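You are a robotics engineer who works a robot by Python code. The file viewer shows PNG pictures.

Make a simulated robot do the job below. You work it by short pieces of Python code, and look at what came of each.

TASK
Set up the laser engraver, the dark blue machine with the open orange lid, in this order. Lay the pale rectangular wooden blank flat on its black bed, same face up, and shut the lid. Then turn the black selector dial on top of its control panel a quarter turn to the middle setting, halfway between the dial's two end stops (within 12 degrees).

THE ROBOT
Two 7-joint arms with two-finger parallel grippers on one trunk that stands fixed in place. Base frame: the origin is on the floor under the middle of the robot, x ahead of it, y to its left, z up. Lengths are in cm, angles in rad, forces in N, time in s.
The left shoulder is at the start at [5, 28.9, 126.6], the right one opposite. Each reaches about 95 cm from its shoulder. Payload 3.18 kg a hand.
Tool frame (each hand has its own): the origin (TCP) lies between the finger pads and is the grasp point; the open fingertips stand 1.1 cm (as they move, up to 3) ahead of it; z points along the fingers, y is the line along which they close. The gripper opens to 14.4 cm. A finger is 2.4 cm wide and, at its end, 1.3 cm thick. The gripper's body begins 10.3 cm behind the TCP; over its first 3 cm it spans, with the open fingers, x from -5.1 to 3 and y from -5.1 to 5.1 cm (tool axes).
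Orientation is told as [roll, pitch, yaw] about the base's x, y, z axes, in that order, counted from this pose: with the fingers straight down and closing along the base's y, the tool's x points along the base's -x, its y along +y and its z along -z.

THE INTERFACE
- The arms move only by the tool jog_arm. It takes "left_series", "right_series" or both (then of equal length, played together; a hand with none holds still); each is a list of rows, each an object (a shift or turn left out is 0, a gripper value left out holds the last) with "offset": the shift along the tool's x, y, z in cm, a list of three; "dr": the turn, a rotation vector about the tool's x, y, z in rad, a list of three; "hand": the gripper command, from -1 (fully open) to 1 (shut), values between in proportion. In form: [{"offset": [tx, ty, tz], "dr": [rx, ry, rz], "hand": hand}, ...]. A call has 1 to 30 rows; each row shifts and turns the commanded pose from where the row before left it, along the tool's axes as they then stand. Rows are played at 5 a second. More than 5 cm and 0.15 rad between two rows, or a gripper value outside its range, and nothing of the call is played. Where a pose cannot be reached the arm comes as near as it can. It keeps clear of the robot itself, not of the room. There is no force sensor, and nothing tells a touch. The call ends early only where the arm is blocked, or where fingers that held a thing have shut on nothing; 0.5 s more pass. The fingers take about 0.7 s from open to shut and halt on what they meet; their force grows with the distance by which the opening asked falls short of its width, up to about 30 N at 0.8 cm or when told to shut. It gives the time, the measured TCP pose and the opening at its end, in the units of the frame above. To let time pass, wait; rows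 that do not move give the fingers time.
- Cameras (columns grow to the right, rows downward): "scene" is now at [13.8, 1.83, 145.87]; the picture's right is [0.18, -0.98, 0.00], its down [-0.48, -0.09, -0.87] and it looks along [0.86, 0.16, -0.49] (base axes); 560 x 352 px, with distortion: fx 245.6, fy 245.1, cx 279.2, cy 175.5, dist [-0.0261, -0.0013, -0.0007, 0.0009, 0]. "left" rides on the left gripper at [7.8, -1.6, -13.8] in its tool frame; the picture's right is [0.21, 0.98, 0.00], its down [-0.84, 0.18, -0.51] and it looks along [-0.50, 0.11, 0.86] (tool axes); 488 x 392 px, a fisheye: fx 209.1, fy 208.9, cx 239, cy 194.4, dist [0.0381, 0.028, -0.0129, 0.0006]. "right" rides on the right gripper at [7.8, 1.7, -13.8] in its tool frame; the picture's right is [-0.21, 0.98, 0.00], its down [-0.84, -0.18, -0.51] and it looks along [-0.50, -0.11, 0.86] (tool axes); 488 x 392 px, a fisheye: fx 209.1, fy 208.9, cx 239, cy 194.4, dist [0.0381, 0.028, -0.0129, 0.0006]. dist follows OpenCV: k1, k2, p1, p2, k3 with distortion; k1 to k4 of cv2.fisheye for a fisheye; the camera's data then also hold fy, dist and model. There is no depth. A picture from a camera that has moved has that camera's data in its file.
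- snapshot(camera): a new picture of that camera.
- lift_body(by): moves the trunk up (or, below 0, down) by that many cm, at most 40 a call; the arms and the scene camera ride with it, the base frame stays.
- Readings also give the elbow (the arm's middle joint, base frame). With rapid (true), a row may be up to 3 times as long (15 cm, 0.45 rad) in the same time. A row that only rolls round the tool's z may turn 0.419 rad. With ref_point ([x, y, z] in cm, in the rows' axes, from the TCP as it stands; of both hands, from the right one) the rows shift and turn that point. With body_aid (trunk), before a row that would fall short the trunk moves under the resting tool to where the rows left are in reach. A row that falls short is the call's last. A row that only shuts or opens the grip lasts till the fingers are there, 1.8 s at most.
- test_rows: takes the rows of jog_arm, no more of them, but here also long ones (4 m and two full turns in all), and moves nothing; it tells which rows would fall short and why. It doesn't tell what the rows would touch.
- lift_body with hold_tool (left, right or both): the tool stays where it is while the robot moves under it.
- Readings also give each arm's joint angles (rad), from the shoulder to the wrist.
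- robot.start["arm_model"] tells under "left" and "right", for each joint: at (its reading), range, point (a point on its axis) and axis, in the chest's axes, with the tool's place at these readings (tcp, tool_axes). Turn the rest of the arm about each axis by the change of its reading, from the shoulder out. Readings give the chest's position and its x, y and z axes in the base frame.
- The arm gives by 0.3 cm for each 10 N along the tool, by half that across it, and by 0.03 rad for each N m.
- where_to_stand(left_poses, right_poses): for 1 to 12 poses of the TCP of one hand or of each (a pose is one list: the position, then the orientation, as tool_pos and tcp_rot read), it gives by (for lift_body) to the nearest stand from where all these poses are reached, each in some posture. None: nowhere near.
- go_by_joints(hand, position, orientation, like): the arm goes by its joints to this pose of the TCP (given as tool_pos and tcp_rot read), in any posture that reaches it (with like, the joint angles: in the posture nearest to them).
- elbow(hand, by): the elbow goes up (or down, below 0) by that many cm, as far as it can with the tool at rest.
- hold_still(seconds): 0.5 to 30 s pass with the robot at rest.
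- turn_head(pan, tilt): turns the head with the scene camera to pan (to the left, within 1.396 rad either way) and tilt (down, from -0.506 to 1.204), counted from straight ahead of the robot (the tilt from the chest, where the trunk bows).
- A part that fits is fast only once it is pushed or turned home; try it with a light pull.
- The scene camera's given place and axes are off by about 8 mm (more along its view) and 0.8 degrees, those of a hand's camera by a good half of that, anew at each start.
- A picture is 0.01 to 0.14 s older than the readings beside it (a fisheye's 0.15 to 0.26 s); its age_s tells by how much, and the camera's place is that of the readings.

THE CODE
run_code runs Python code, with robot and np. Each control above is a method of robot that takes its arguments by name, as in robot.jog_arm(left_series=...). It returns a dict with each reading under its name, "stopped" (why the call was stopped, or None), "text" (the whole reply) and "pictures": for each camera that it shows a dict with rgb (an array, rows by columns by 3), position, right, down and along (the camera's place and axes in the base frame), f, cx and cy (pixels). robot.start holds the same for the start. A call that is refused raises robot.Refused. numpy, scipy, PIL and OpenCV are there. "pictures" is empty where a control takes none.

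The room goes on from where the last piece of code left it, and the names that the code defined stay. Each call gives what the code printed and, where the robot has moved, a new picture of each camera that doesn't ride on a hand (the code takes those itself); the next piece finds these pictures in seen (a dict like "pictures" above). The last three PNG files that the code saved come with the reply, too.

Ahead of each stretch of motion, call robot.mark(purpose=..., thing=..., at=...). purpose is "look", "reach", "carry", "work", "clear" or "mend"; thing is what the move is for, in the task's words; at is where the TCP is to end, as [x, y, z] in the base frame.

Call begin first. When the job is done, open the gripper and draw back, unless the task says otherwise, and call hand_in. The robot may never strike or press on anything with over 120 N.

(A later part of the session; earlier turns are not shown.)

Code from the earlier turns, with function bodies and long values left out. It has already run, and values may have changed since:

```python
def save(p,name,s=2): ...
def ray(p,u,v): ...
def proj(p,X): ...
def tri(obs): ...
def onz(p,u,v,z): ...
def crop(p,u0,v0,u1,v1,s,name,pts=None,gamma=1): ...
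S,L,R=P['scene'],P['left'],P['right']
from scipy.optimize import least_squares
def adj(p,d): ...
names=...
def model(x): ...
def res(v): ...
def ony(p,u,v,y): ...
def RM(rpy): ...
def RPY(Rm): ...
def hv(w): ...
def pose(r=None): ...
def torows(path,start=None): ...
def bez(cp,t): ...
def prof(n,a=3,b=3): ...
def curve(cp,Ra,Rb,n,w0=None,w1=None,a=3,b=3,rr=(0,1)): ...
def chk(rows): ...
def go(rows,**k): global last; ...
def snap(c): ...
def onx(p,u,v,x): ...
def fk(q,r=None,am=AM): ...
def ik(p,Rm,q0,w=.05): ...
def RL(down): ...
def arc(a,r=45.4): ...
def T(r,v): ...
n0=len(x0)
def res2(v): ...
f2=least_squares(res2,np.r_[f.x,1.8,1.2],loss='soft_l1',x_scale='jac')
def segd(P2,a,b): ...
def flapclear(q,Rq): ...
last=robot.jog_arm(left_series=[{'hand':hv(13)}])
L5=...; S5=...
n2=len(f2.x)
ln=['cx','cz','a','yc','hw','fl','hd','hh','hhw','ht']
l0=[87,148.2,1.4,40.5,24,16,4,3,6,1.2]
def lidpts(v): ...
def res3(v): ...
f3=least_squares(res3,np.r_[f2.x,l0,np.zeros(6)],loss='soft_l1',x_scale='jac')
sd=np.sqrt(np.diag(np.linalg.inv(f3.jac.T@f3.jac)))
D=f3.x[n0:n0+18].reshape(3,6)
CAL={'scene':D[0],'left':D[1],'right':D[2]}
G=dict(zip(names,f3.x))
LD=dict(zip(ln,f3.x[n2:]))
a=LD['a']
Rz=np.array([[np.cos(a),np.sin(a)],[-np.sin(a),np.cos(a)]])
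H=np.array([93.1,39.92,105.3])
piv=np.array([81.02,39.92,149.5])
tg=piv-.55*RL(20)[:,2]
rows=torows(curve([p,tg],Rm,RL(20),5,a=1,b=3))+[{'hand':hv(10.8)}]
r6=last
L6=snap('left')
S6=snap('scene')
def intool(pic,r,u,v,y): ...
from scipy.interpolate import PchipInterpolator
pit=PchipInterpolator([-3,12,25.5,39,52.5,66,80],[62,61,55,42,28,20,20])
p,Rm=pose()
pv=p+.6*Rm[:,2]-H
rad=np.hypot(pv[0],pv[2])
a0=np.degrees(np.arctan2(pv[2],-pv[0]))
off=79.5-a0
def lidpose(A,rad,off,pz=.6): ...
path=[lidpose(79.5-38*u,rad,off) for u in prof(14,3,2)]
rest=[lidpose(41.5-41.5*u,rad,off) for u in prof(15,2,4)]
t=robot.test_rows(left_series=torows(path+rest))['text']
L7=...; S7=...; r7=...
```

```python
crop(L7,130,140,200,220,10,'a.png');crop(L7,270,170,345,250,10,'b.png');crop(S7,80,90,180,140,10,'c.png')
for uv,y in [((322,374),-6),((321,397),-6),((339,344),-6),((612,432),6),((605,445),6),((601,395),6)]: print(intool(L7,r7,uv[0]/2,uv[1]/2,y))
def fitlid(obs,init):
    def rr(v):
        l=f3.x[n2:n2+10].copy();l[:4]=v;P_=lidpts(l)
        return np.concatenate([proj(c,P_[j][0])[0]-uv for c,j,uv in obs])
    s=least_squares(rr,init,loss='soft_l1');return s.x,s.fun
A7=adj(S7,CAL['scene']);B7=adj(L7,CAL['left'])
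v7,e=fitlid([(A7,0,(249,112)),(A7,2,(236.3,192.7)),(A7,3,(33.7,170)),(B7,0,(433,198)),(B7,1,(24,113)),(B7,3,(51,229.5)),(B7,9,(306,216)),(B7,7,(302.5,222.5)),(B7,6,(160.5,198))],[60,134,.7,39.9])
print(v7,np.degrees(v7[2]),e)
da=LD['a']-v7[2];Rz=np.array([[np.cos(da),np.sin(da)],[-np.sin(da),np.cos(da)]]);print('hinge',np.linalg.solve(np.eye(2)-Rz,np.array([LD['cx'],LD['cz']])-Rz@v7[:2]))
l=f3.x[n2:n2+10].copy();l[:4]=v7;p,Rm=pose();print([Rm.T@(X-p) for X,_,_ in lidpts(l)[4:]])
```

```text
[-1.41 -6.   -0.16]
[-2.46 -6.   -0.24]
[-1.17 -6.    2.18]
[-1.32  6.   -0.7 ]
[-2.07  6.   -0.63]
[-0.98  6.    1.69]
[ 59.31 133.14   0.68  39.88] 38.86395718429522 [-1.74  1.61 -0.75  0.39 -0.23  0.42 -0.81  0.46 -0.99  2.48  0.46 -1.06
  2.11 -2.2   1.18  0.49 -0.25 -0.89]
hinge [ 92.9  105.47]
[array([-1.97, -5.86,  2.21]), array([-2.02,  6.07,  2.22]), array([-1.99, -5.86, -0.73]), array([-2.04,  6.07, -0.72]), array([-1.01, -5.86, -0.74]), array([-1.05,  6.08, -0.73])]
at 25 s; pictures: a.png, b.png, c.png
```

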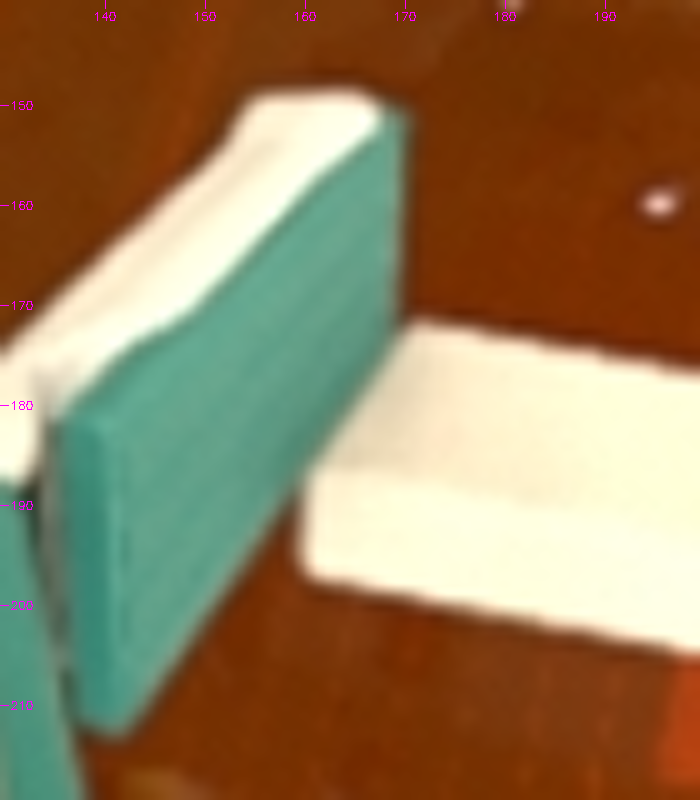

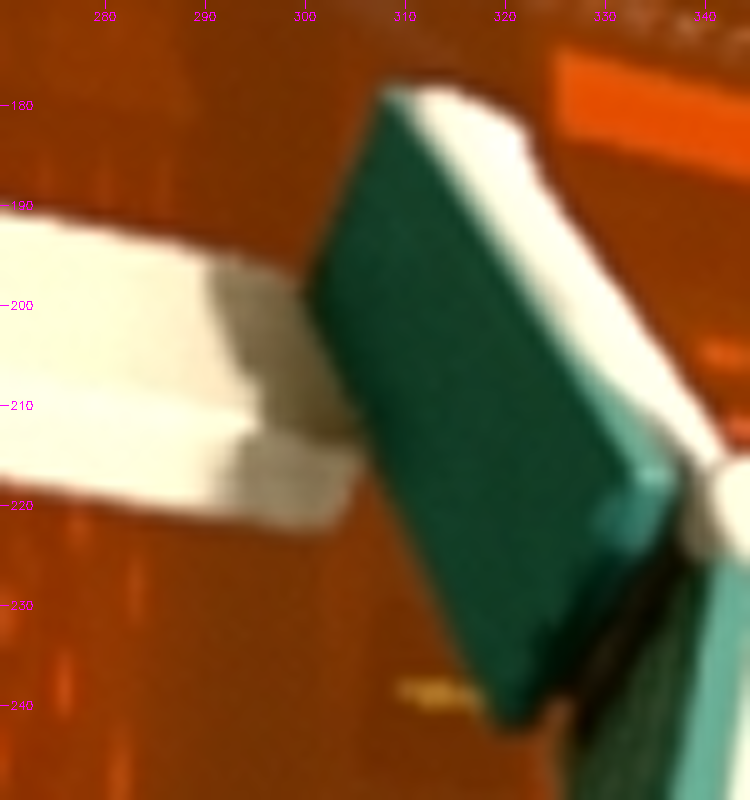

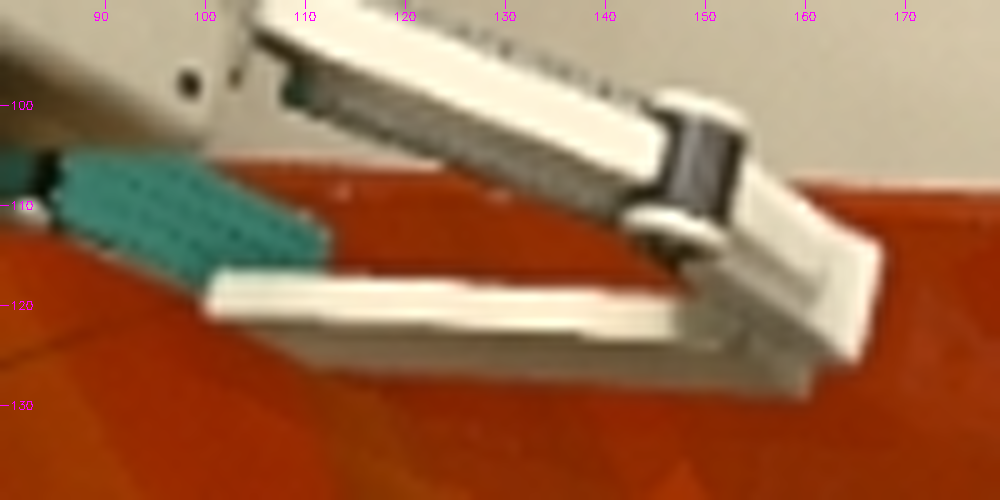

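```python
H=np.array([92.95,39.95,105.4])
p,Rm=pose();cu=np.array([1.15,0,1.93])
pv=p+Rm@cu-H;radu=np.hypot(pv[0],pv[2]);au=np.degrees(np.arctan2(pv[2],-pv[0]));p0=np.degrees(np.arcsin(-Rm[2,2]));print(radu,au,p0)
phi=PchipInterpolator([0,7,14,21,28,34,40],[0,8,19,32,43,49,54])
def lp(d):
    f_=float(phi(d));Rq=RL(p0-d+f_)
    inw=.25*min(1,d/3)+min(2.3*np.sin(np.radians(f_)),.6)
    return (arc(au-d,radu-inw)-Rq@cu,Rq,11.6 if d>5 else None)
path=[lp(39.5*u) for u in prof(15,2,4)]
q=np.array(last['left_joint angles'])
for pp,Rq,_ in path:
    q,e=ik(pp,Rq,q);print(pp,round(np.degrees(np.arcsin(-Rq[2,2]))),q,round(e,2))
rows=torows(path);chk(rows)
```

```text
43.86799862173254 37.87477515934942 39.17780309200932
[ 55.7   39.95 131.91] 39 [ 1.86  1.28 -1.22  2.14 -2.38  1.77  0.3 ] 0.0
[ 54.93  39.95 130.41] 39 [ 1.84  1.31 -1.23  2.18 -2.38  1.75  0.33] 0.0
[ 53.71  39.95 128.26] 40 [ 1.81  1.35 -1.24  2.24 -2.38  1.72  0.36] 0.0
[ 52.66  39.95 126.07] 41 [ 1.78  1.39 -1.25  2.29 -2.38  1.7   0.39] 0.0
[ 51.68  39.95 123.88] 44 [ 1.76  1.41 -1.27  2.32 -2.37  1.69  0.4 ] 0.0
[ 50.74  39.95 121.71] 46 [ 1.74  1.43 -1.28  2.34 -2.36  1.69  0.41] 0.0
[ 49.93  39.95 119.49] 49 [ 1.71  1.44 -1.3   2.35 -2.35  1.7   0.41] 0.0
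[ 49.27  39.95 117.21] 52 [ 1.69  1.45 -1.33  2.37 -2.35  1.68  0.42] 0.0
[ 48.73  39.95 114.88] 54 [ 1.65  1.46 -1.35  2.38 -2.36  1.66  0.44] 0.0
[ 48.32  39.95 112.47] 54 [ 1.61  1.48 -1.39  2.4  -2.38  1.61  0.48] 0.0
[ 48.03  39.95 110.01] 54 [ 1.56  1.49 -1.43  2.42 -2.43  1.54  0.53] 0.0
[ 47.9   39.95 108.03] 54 [ 1.52  1.5  -1.46  2.44 -2.48  1.49  0.58] 0.0
[ 47.86  39.95 106.54] 54 [ 1.49  1.51 -1.48  2.44 -2.51  1.44  0.61] 0.0
[ 47.86  39.95 105.54] 53 [ 1.47  1.51 -1.5   2.44 -2.54  1.41  0.64] 0.0
[ 47.87  39.95 105.04] 53 [ 1.46  1.51 -1.51  2.44 -2.56  1.4   0.65] 0.0
15 rows, max 2.48 0.052
every row is in reach
at 25 s; pictures: scene
```

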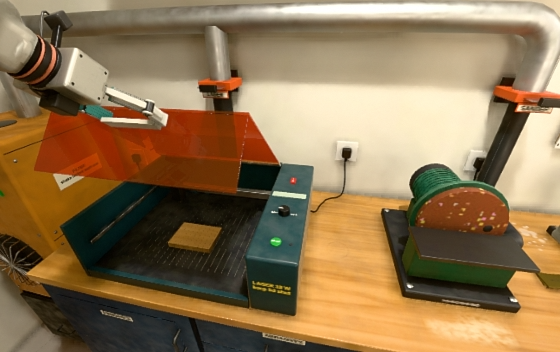

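```python
robot.mark(purpose='work',thing='orange lid',at=[float(a) for a in path[-1][0]])
go(rows);r8=last;print('aim',path[-1][0],RPY(path[-1][1]))
L8=snap('left');S8=snap('scene');save(L8,'left.png',2);save(S8,'scene.png',3);R8=snap('right');crop(R8,340,100,488,300,5,'c.png',gamma=.7)
```

```text
clock: 28.1
left_tool_pos: [47.33, 40.0, 105.19]
left_tcp_rot: [-0.004, 0.64, 3.139]
left_width: 12.03
left_joint angles: [1.381, 1.52, -1.426, 2.456, -2.559, 1.41, 0.642]
left_elbow: [10.09, 65.22, 126.36]
right_tool_pos: [33.9, -28.86, 131.29]
right_tcp_rot: [0.0, 0.0, 0.0]
right_width: 14.41
right_joint angles: [-0.223, 2.288, 0.888, 2.065, -1.363, 2.019, -2.871]
right_elbow: [12.7, -54.76, 151.4]
left joints allow a turn about the tool's z of: [3.665, -2.269]
trunk travel left (down, up): [-34.5, 2.4]
chest position: [2.88, 0.01, 126.52]
chest axes: [[1.0, 0.0, 0.0007], [0.0, 1.0, -0.0004], [-0.0007, 0.0004, 1.0]]
head pan, tilt: [0.185, 0.51]
aim [ 47.87  39.95 105.04] [0.   0.64 3.14]
at 28 s; pictures: scene, left.png, scene.png, c.png
```

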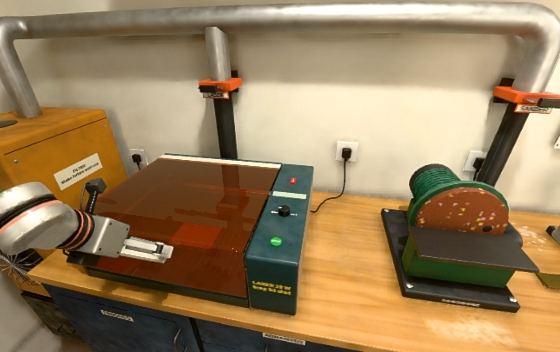

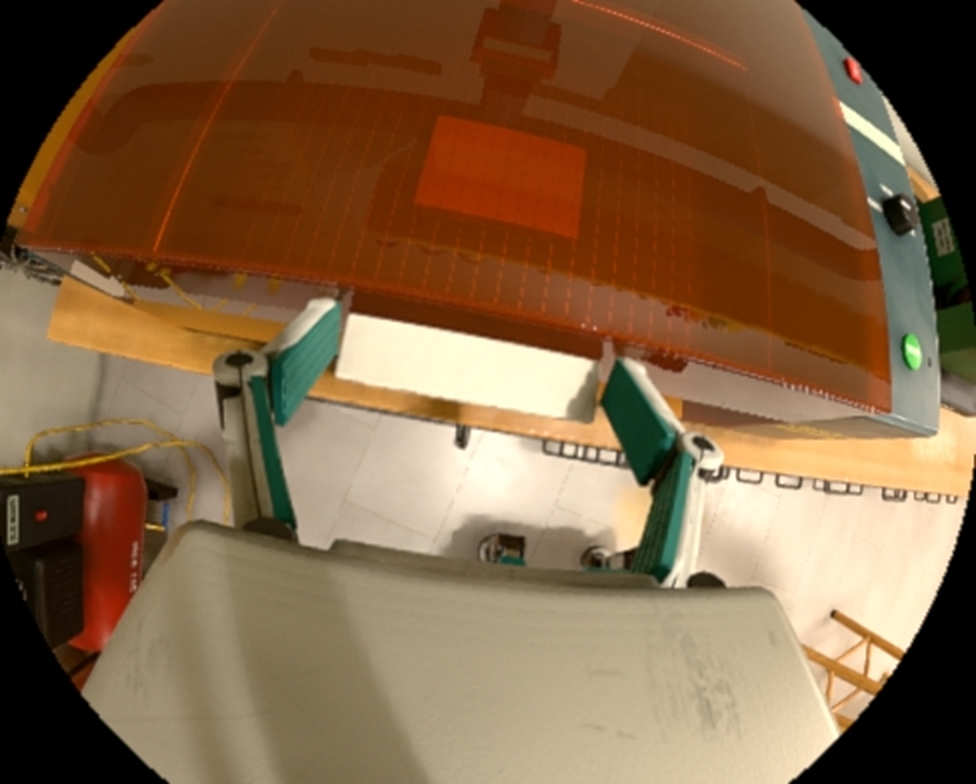

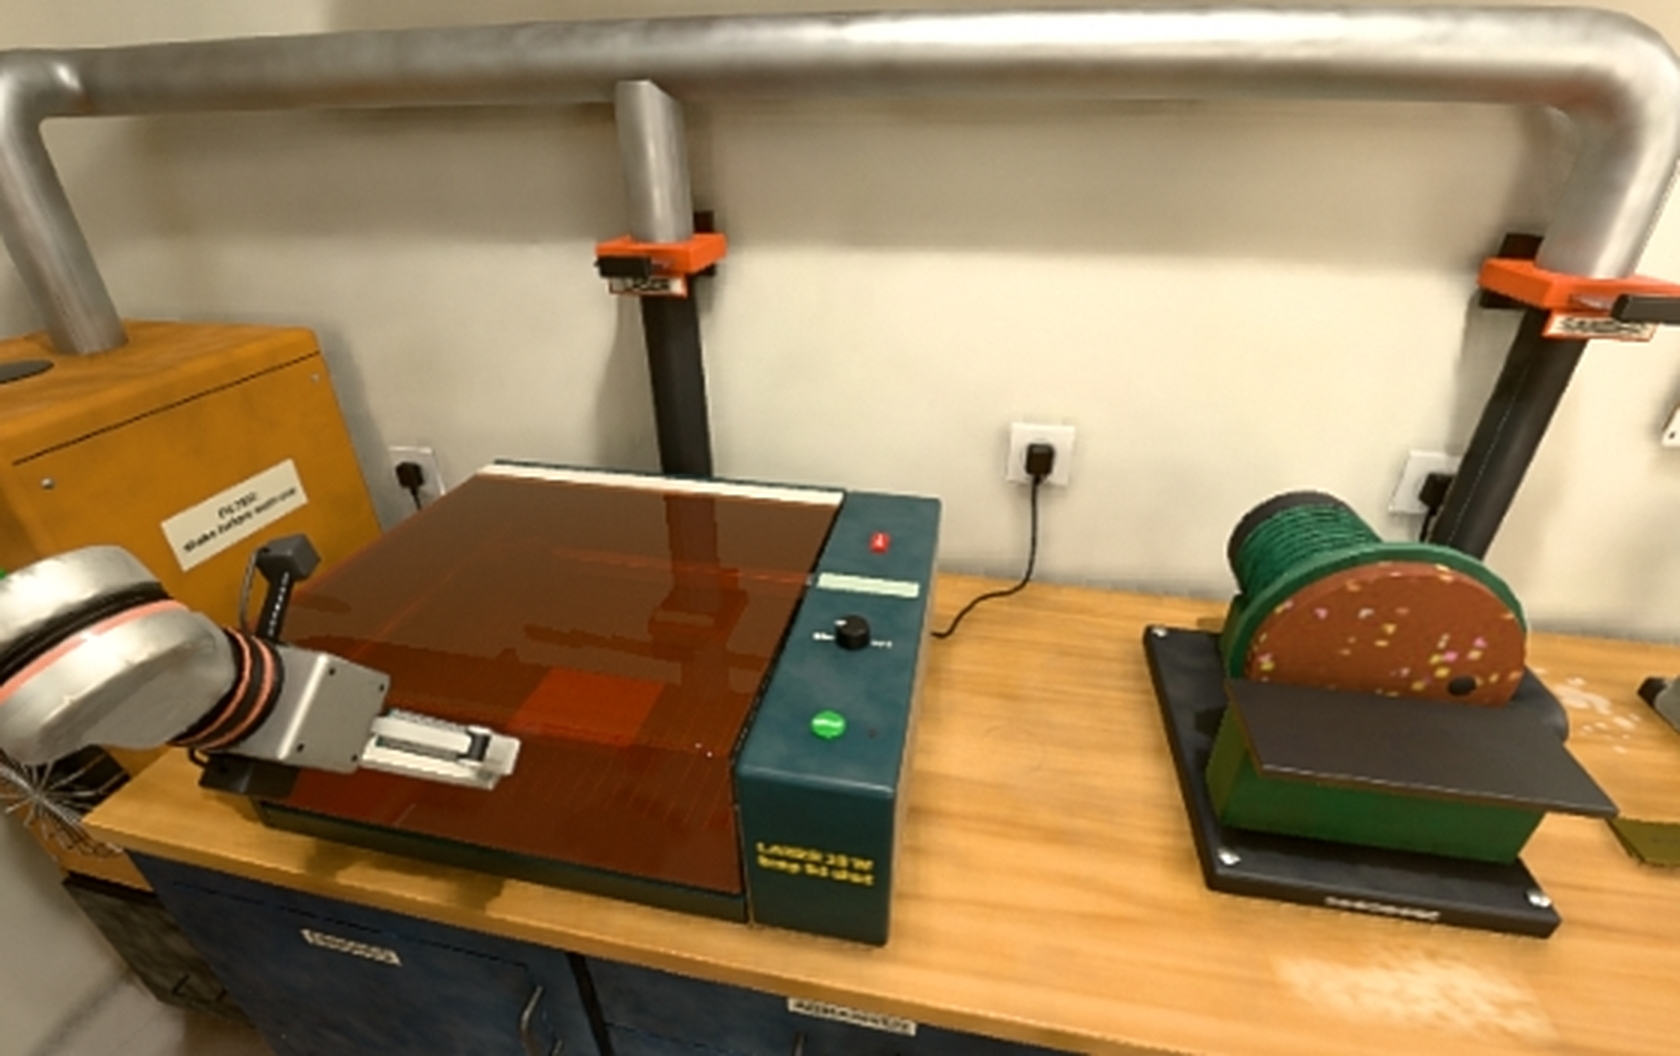

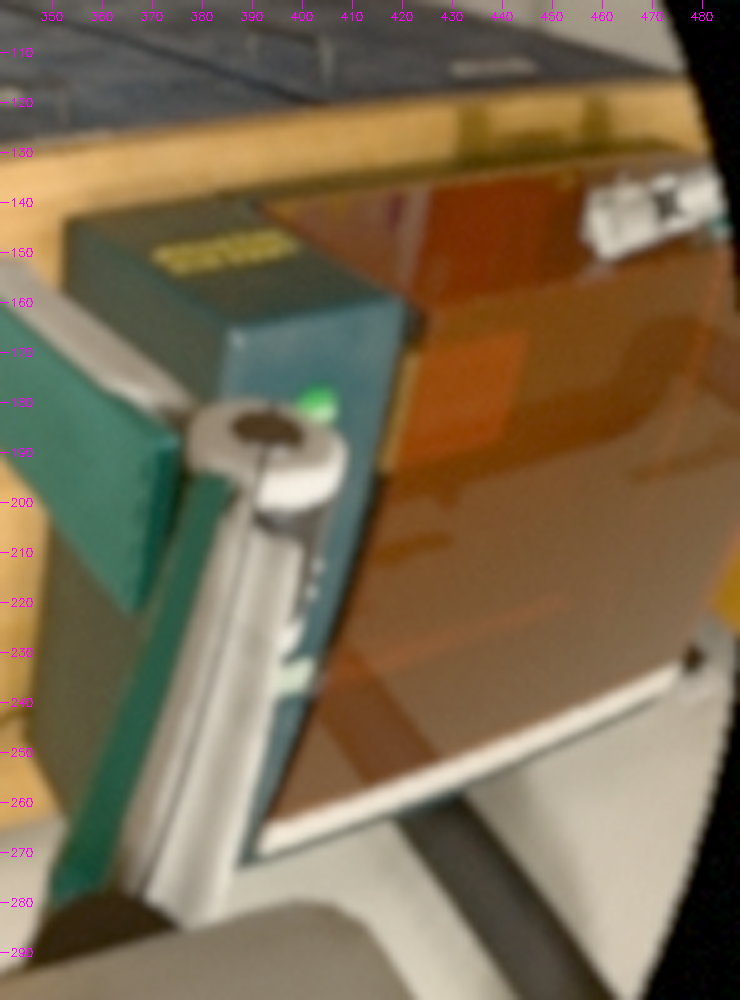

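```python
crop(S8,205,230,285,320,11,'a.png',gamma=.5);crop(L8,400,20,488,235,5,'b.png',gamma=.7);crop(L8,0,85,90,180,10,'c.png',gamma=.6)
A8=adj(S8,CAL['scene']);B8=adj(L8,CAL['left']);C8=adj(R8,CAL['right'])
v8,e=fitlid([(A8,0,(244,252.5)),(A8,2,(246.5,298)),(B8,0,(446.5,206)),(B8,1,(8.5,123)),(B8,8,(167.5,188)),(B8,9,(296.5,211.5)),(C8,0,(425,162)),(C8,2,(390,140))],[49.5,105.5,0,39.9])
print(v8,np.degrees(v8[2]),e)
da=LD['a']-v8[2];Rz=np.array([[np.cos(da),np.sin(da)],[-np.sin(da),np.cos(da)]]);print('hinge',np.linalg.solve(np.eye(2)-Rz,np.array([LD['cx'],LD['cz']])-Rz@v8[:2]))
```

```text
[ 49.13 106.49   0.01  39.82] 0.6506129788239378 [-2.4  -0.54 -0.03  0.03 -2.82  1.51  0.35 -0.3   0.21 -0.52  2.95 -0.09
  1.47 -2.34  1.44 -0.19]
hinge [ 92.73 105.34]
at 28 s; pictures: a.png, b.png, c.png
```

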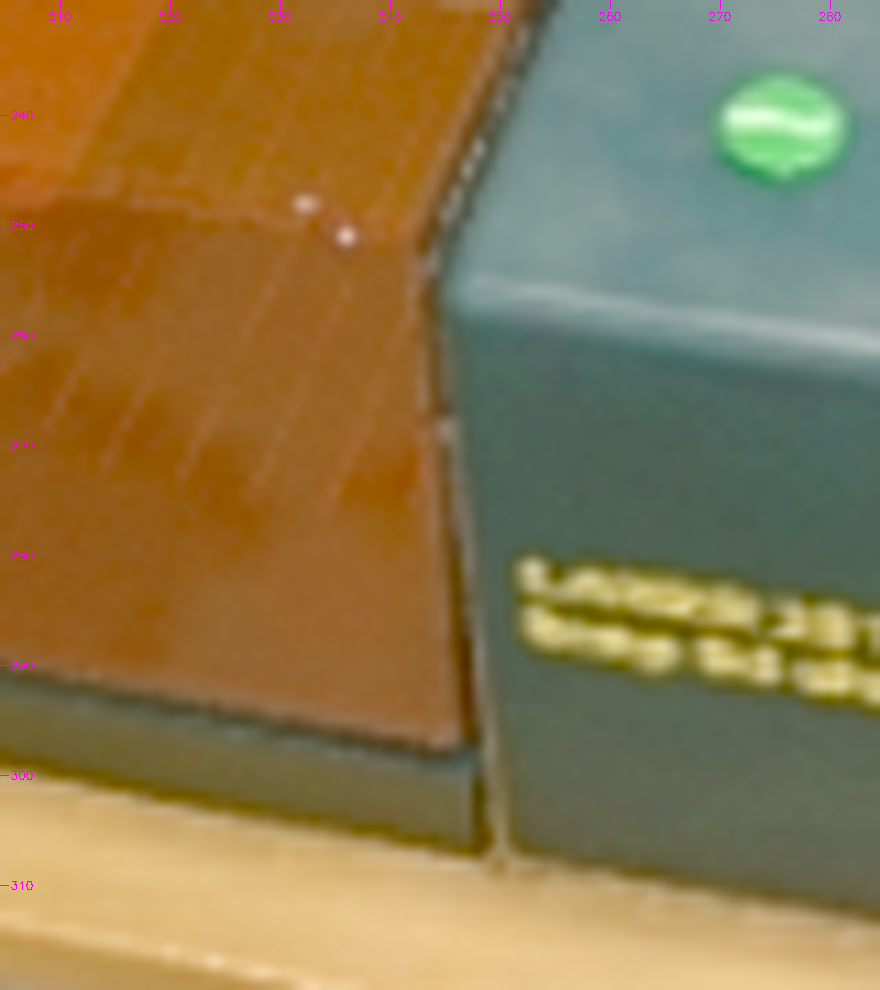

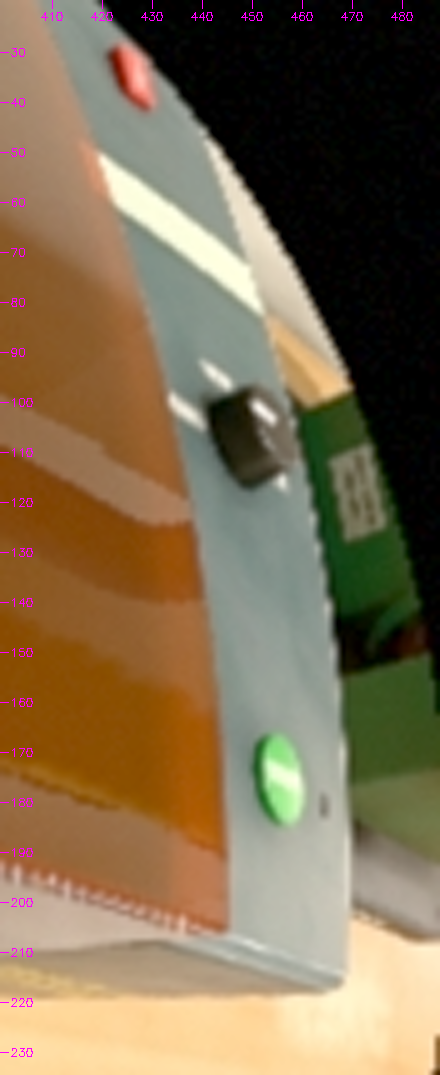

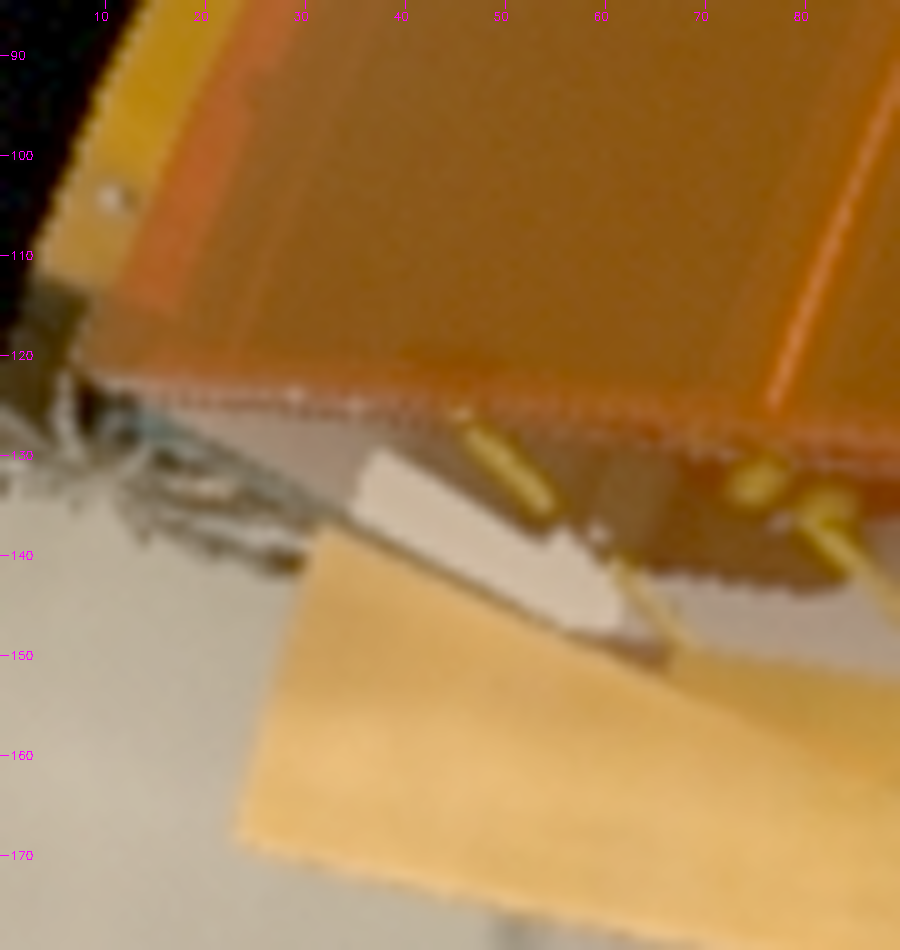

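```python
p,Rm=pose();tg=p+[0,0,-1.1]
robot.mark(purpose='work',thing='orange lid',at=[float(a) for a in tg])
go(torows(curve([p,tg],Rm,Rm,3,a=0,b=1)));r9=last
L9=snap('left');S9=snap('scene');save(L9,'left.png',2);crop(S9,205,230,285,320,11,'a.png',gamma=.5);crop(L9,400,20,488,235,5,'b.png',gamma=.7)
```

```text
clock: 29.2
left_tool_pos: [47.53, 40.04, 104.31]
left_tcp_rot: [-0.002, 0.639, 3.139]
left_width: 11.95
left_joint angles: [1.36, 1.518, -1.438, 2.452, -2.58, 1.388, 0.661]
left_elbow: [10.17, 64.86, 125.88]
right_tool_pos: [33.9, -28.83, 131.3]
right_tcp_rot: [0.0, 0.0, 0.0]
right_width: 14.37
right_joint angles: [-0.223, 2.29, 0.888, 2.065, -1.363, 2.019, -2.871]
right_elbow: [12.7, -54.76, 151.4]
left joints allow a turn about the tool's z of: [3.665, -2.269]
trunk travel left (down, up): [-34.5, 2.4]
chest position: [2.88, 0.04, 126.52]
chest axes: [[1.0, 0.0, 0.0007], [0.0, 1.0, -0.0007], [-0.0007, 0.0007, 1.0]]
head pan, tilt: [0.185, 0.51]
at 29 s; pictures: scene, left.png, a.png, b.png
```

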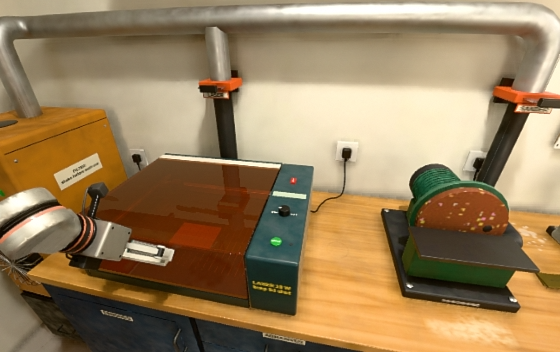

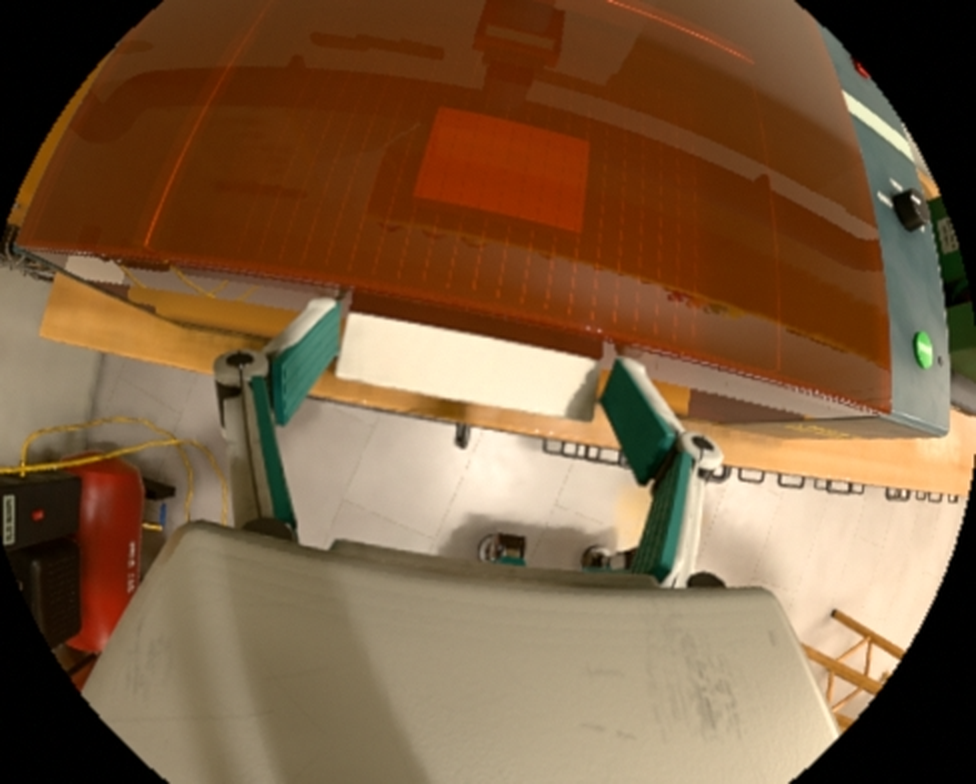

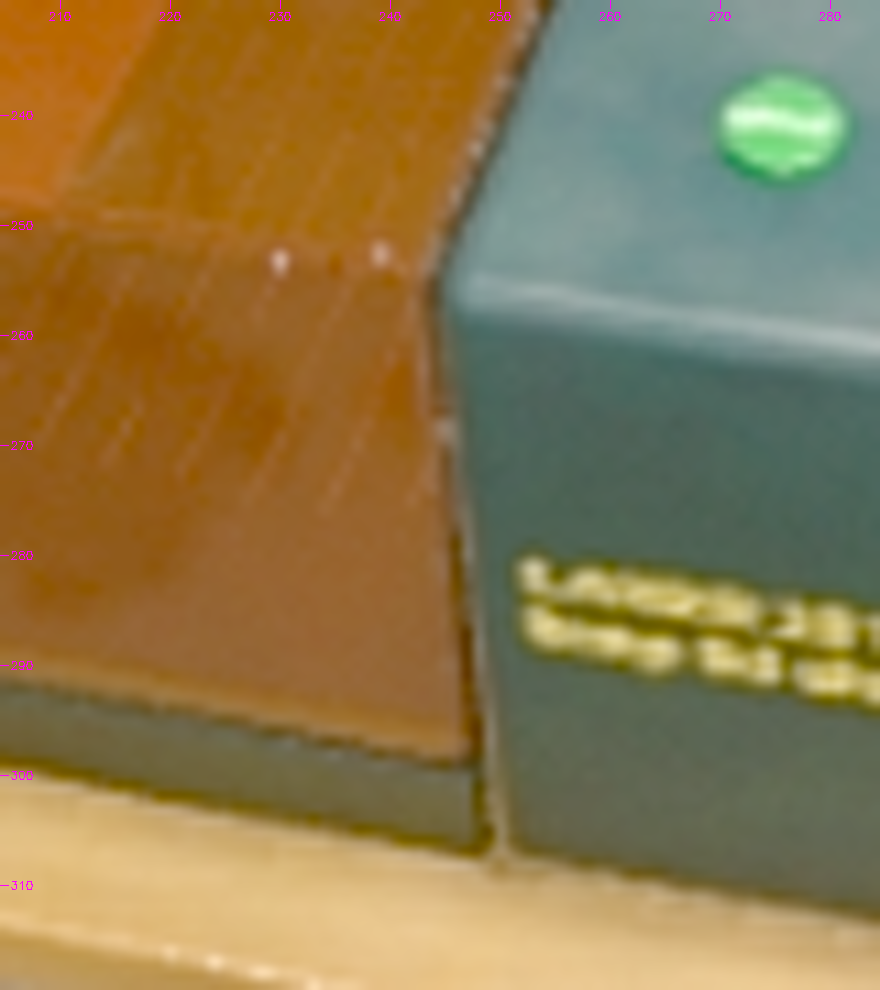

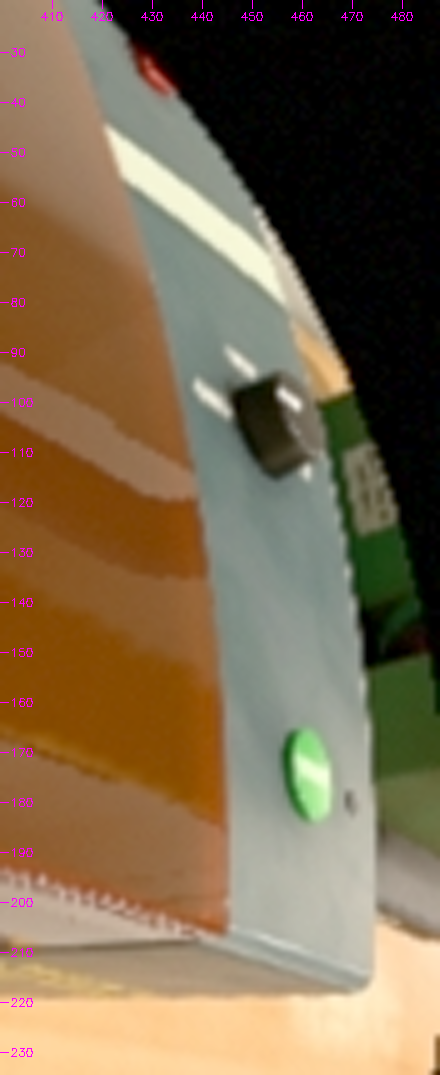

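```python
from scipy.ndimage import map_coordinates,gaussian_filter1d
def edgez(pic,cam,y,xs,zr,fn):
    im=pic['rgb'].astype(float);ch=fn(im);out=[]
    for x in xs:
        zs=np.arange(zr[0],zr[1],.02);uv=proj(cam,[[x,y+0.004*(x-50),z] for z in zs])
        v=map_coordinates(ch,[uv[:,1],uv[:,0]],order=1);g=np.abs(gaussian_filter1d(v,6,order=1));out.append(zs[np.argmax(g)])
    return np.array(out)
xs=np.arange(51,84,2.5)
for pic in (L8,L9):
    B=adj(pic,CAL['left'])
    z=edgez(pic,B,16.15,xs,(103.5,108),lambda im:im[...,0]-im[...,1]);print(z,np.degrees(np.polyfit(xs,z,1)[0]))
B=adj(L9,CAL['left'])
print([ony(B,*uv,4.5) for uv in [(474.5,212),(473,150),(467,115),(457,80),(450,58)]])
print('green',ony(B,461.5,174.5,10),'red',ony(B,432,33,10.1),'dialtop',ony(B,459.5,103,10.05))
R9=snap('right');crop(R9,375,125,450,200,12,'c.png',gamma=.7);crop(L9,0,85,90,180,10,'a.png',gamma=.6)
```

```text
[106.68 107.68 106.52 106.46 106.38 106.26 106.24 106.18 106.06 106.06
 107.76 105.92 105.82 105.76] -1.5604599993977433
[105.76 107.58 105.72 105.72 105.72 105.68 105.7  105.68 105.66 105.74
 105.74 105.7  105.68 105.7 ] -1.0930271784031882
[array([ 50.2 ,   4.5 , 104.81]), array([ 60.06,   4.5 , 105.08]), array([ 66.44,   4.5 , 105.03]), array([ 73.99,   4.5 , 104.81]), array([ 79.49,   4.5 , 104.86])]
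green [ 54.68  10.   105.11] red [ 81.95  10.1  105.55] dialtop [ 65.58  10.05 106.46]
at 29 s; pictures: c.png, a.png
```

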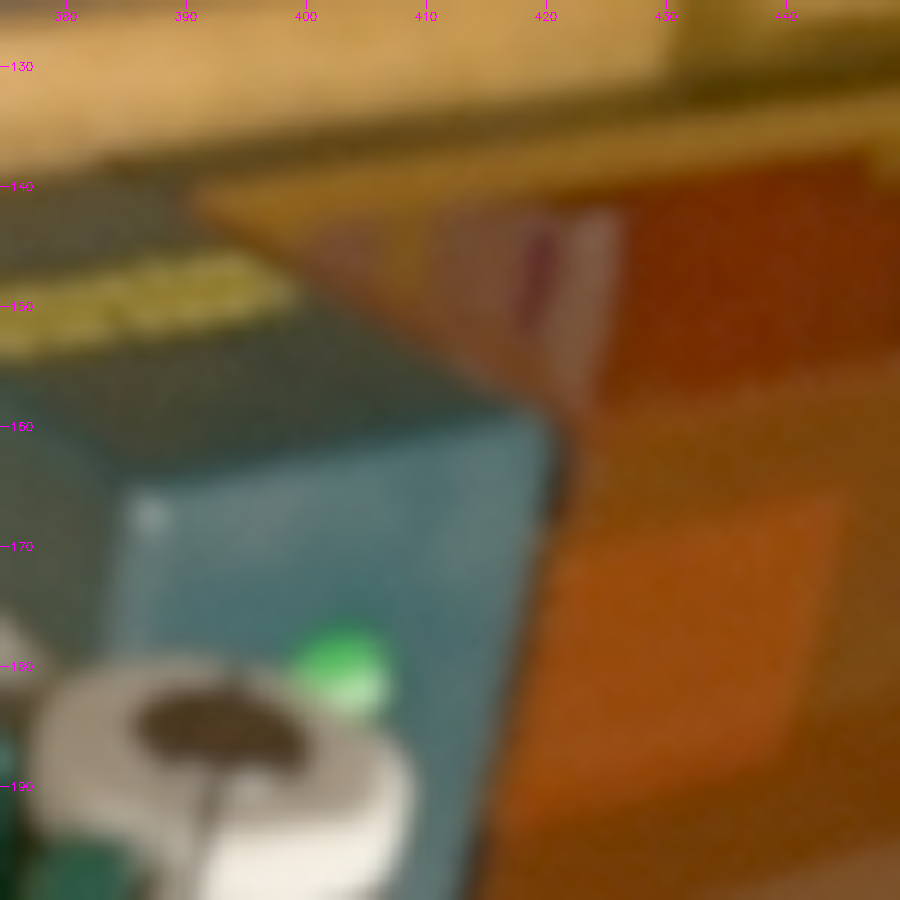

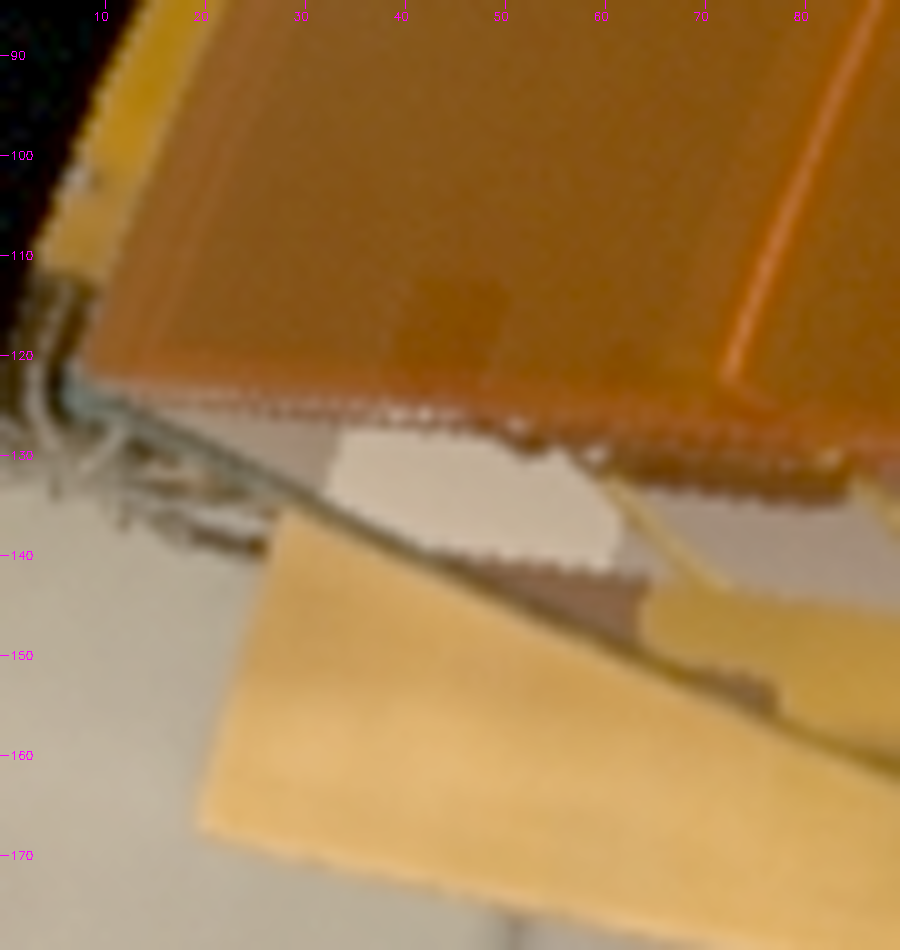

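```python
p,Rm=pose();Rd=RM([0,0,np.pi]);pre=np.array([65.7,10.05,113])
path=curve([p,p+[-4,0,4],[48,36,117],[64,12,119],pre],Rm,Rd,15,12,6,a=3,b=3,rr=(.06,.9))
for q,Rq,w in path[:6]: print(q,q+Rq@[1.15,0,2.3],w)
rows=torows(path)
ext=[([65.7,10.05,108.2],Rd,None),([65.7,10.05,108.2],RM([0,0,np.pi/2]),None)]
t=robot.test_rows(left_series=torows(path+ext))['text'];print(t)
if 'every row' in t:
    robot.mark(purpose='reach',thing='selector dial',at=[65.7,10.05,108.2])
    go(rows);r10=last
    L10=snap('left');S10=snap('scene');save(L10,'left.png',2);save(S10,'scene.png',3);crop(L10,180,100,310,220,8,'a.png',gamma=.7)
```

```text
[ 46.98  40.   104.98] [ 49.27  40.   103.82] 11.875
[ 46.36  39.6  106.55] [ 48.65  39.59 105.39] 11.625
[ 46.55  38.28 108.78] [ 48.78  38.28 107.51] 11.25
[ 47.8   35.94 111.03] [ 49.95  35.94 109.62] 10.75
[ 49.46  33.34 112.68] [ 51.51  33.34 111.14] 10.25
[ 51.28  30.63 113.92] [ 53.24  30.63 112.25] 9.75
every row is in reach
clock: 32.8
left_tool_pos: [65.37, 9.84, 113.12]
left_tcp_rot: [0.003, 0.001, 3.139]
left_width: 6.07
left_joint angles: [1.766, 0.176, -1.583, 0.993, -2.129, 2.091, 0.11]
left_elbow: [40.72, 32.39, 133.47]
right_tool_pos: [33.74, -28.95, 131.23]
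right_tcp_rot: [0.0, 0.0, 0.0]
right_width: 14.37
right_joint angles: [-0.22, 2.292, 0.885, 2.061, -1.36, 2.019, -2.875]
right_elbow: [12.52, -54.68, 151.32]
left joints allow a turn about the tool's z of: [3.142, -3.142]
trunk travel left (down, up): [-34.5, 2.4]
chest position: [2.96, 0.03, 126.47]
chest axes: [[1.0, 0.0, 0.0005], [0.0, 1.0, 0.0], [-0.0005, 0.0, 1.0]]
head pan, tilt: [0.185, 0.51]
at 33 s; pictures: scene, left.png, scene.png, a.png
```

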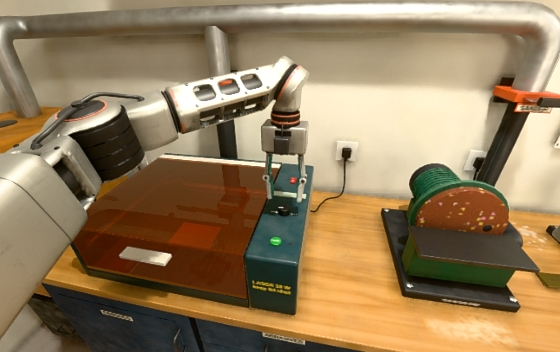

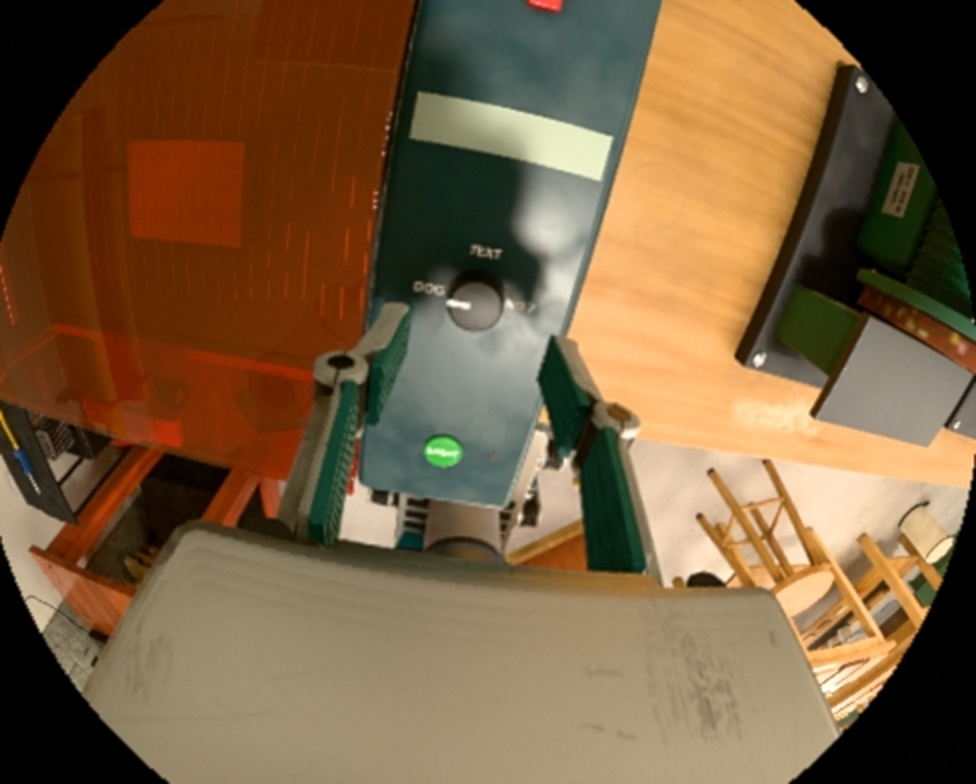

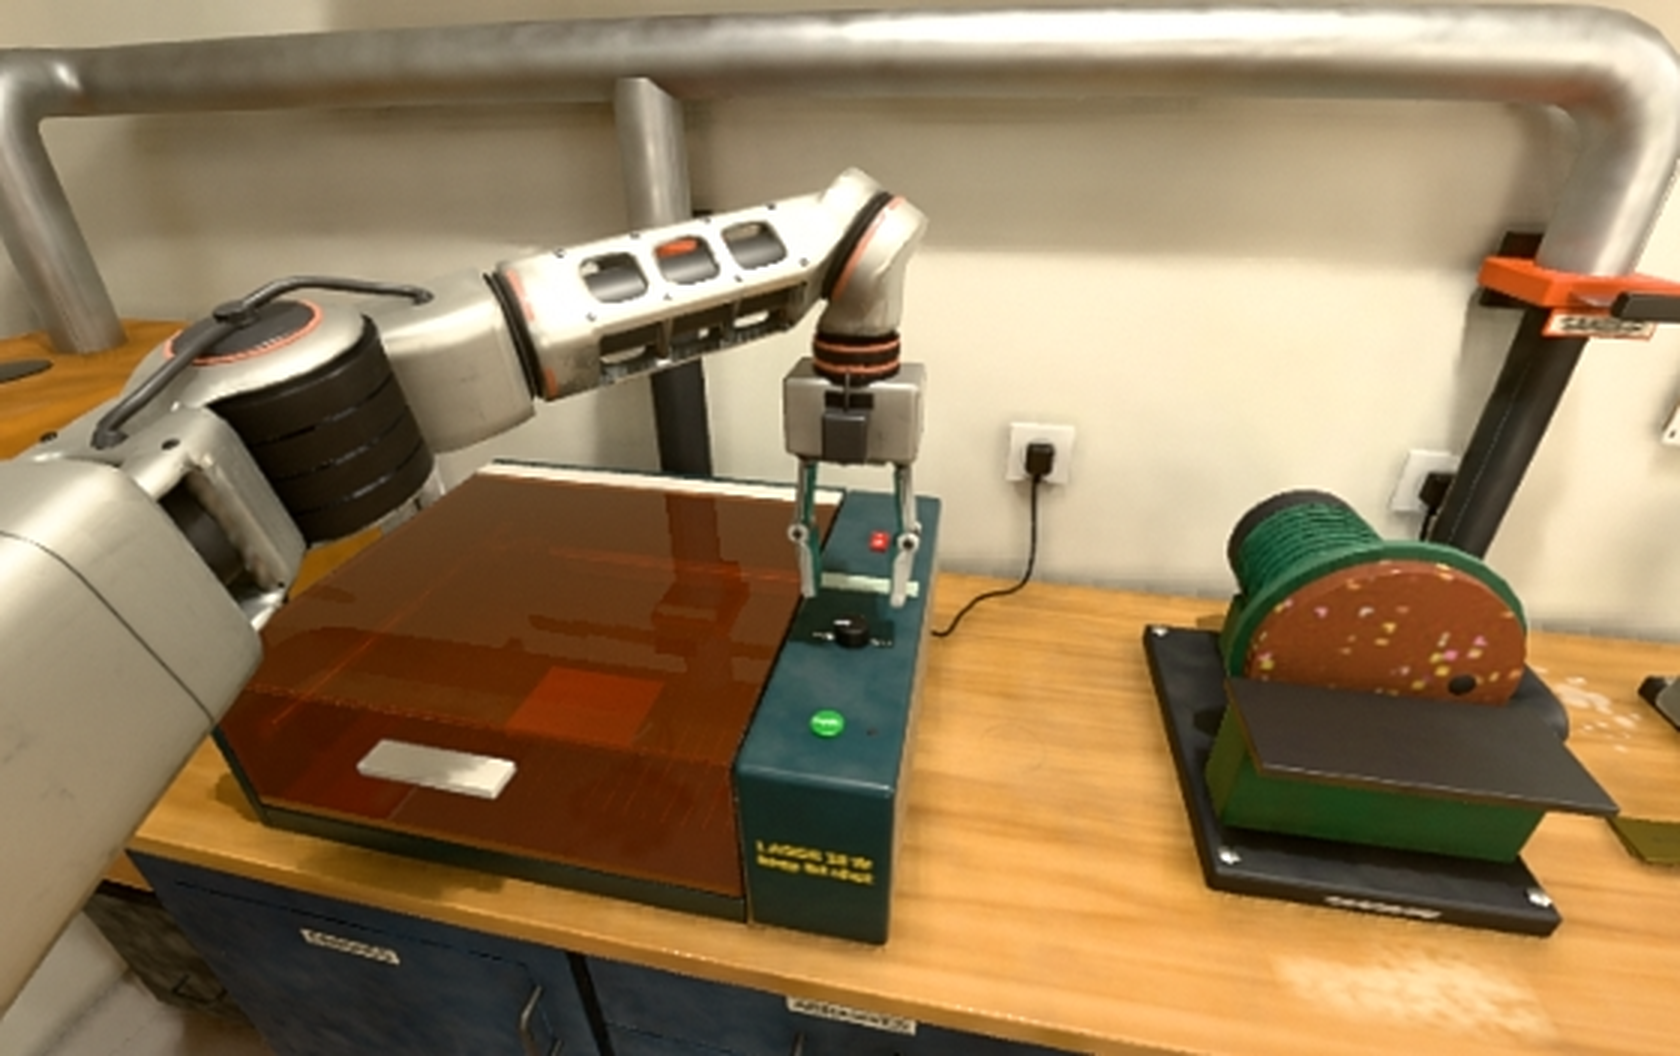

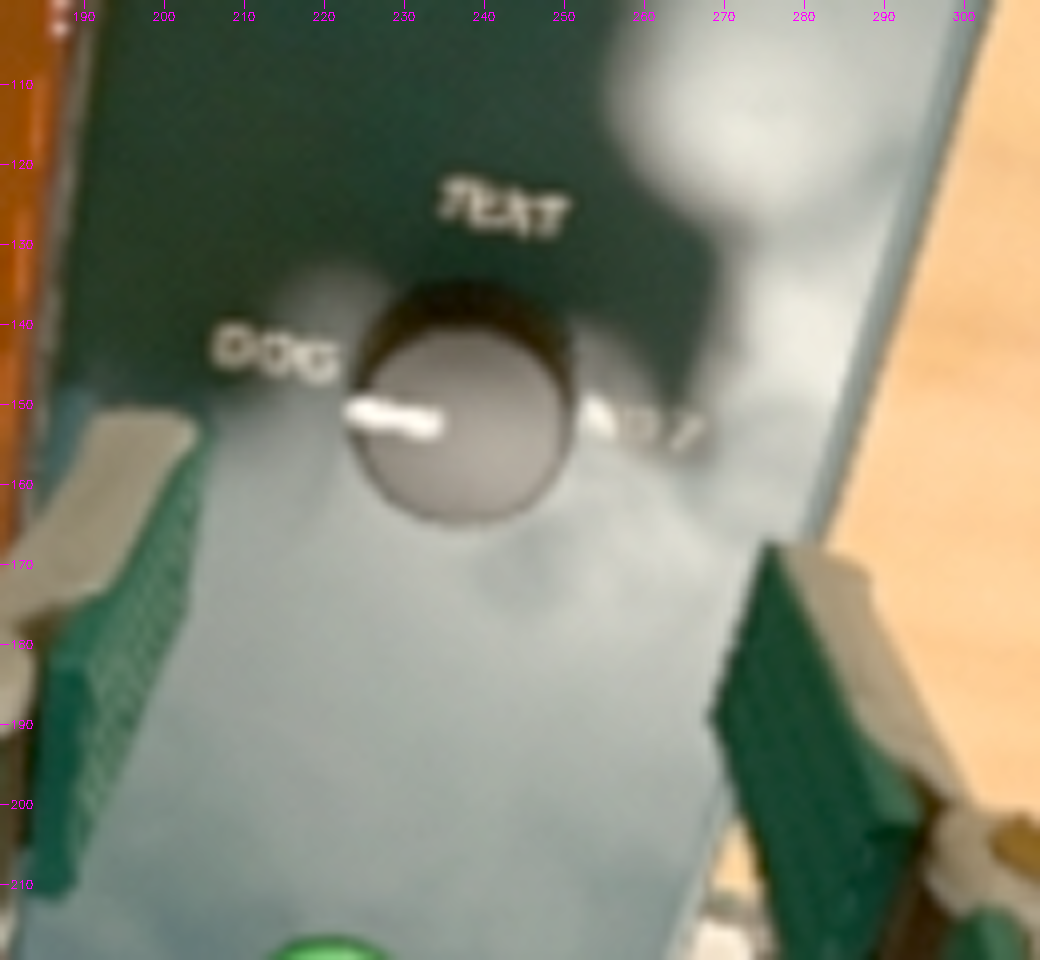

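```python
B=adj(L10,CAL['left']);A=adj(S5,CAL['scene']);B9=adj(L9,CAL['left']);B0=adj(L,CAL['left'])
X,e=tri([(B,237.3,152.8),(A,283.7,208.3),(B9,459.5,103),(B0,187.5,195)]);print('dial top',X,e)
print('disp',tri([(B,205,68.7),(A,271.6,194.8),(B0,203.8,217.8)]),tri([(B,300,90.3),(A,305.4,198.5),(B0,170,211.7)]))
z=X[2];c=onz(B,237.3,152.8,z);print(c,np.linalg.norm(onz(B,250.7,155,z)-c))
d=onz(B,222.5,150.5,z)-onz(B,235,152.6,z);print('pointer',np.degrees(np.arctan2(d[1],d[0])))
for uv in [(214,143.7),(242.3,125.3),(260,152.5)]: print(onz(B,*uv,104.9))
print(intool(L10,r10,206.5,153,-3.03),intool(L10,r10,275,167,3.03))
```

```text
dial top [ 65.69  10.01 106.58] [0.09, 0.05, 0.16, 0.19]
disp (array([ 73.4 ,  14.99, 105.22]), [0.07, 0.03, 0.09]) (array([ 73.44,   5.04, 105.19]), [0.07, 0.12, 0.13])
[ 65.6   10.04 106.58] 1.427254491929005
pointer 91.34652530243987
[ 65.57  12.68 104.9 ]
[ 68.23  10.04 104.9 ]
[ 65.6    7.42 104.9 ]
[ 1.09 -3.03  2.47] [1.02 3.03 2.57]
at 33 s; pictures: none, as the robot has not moved
```

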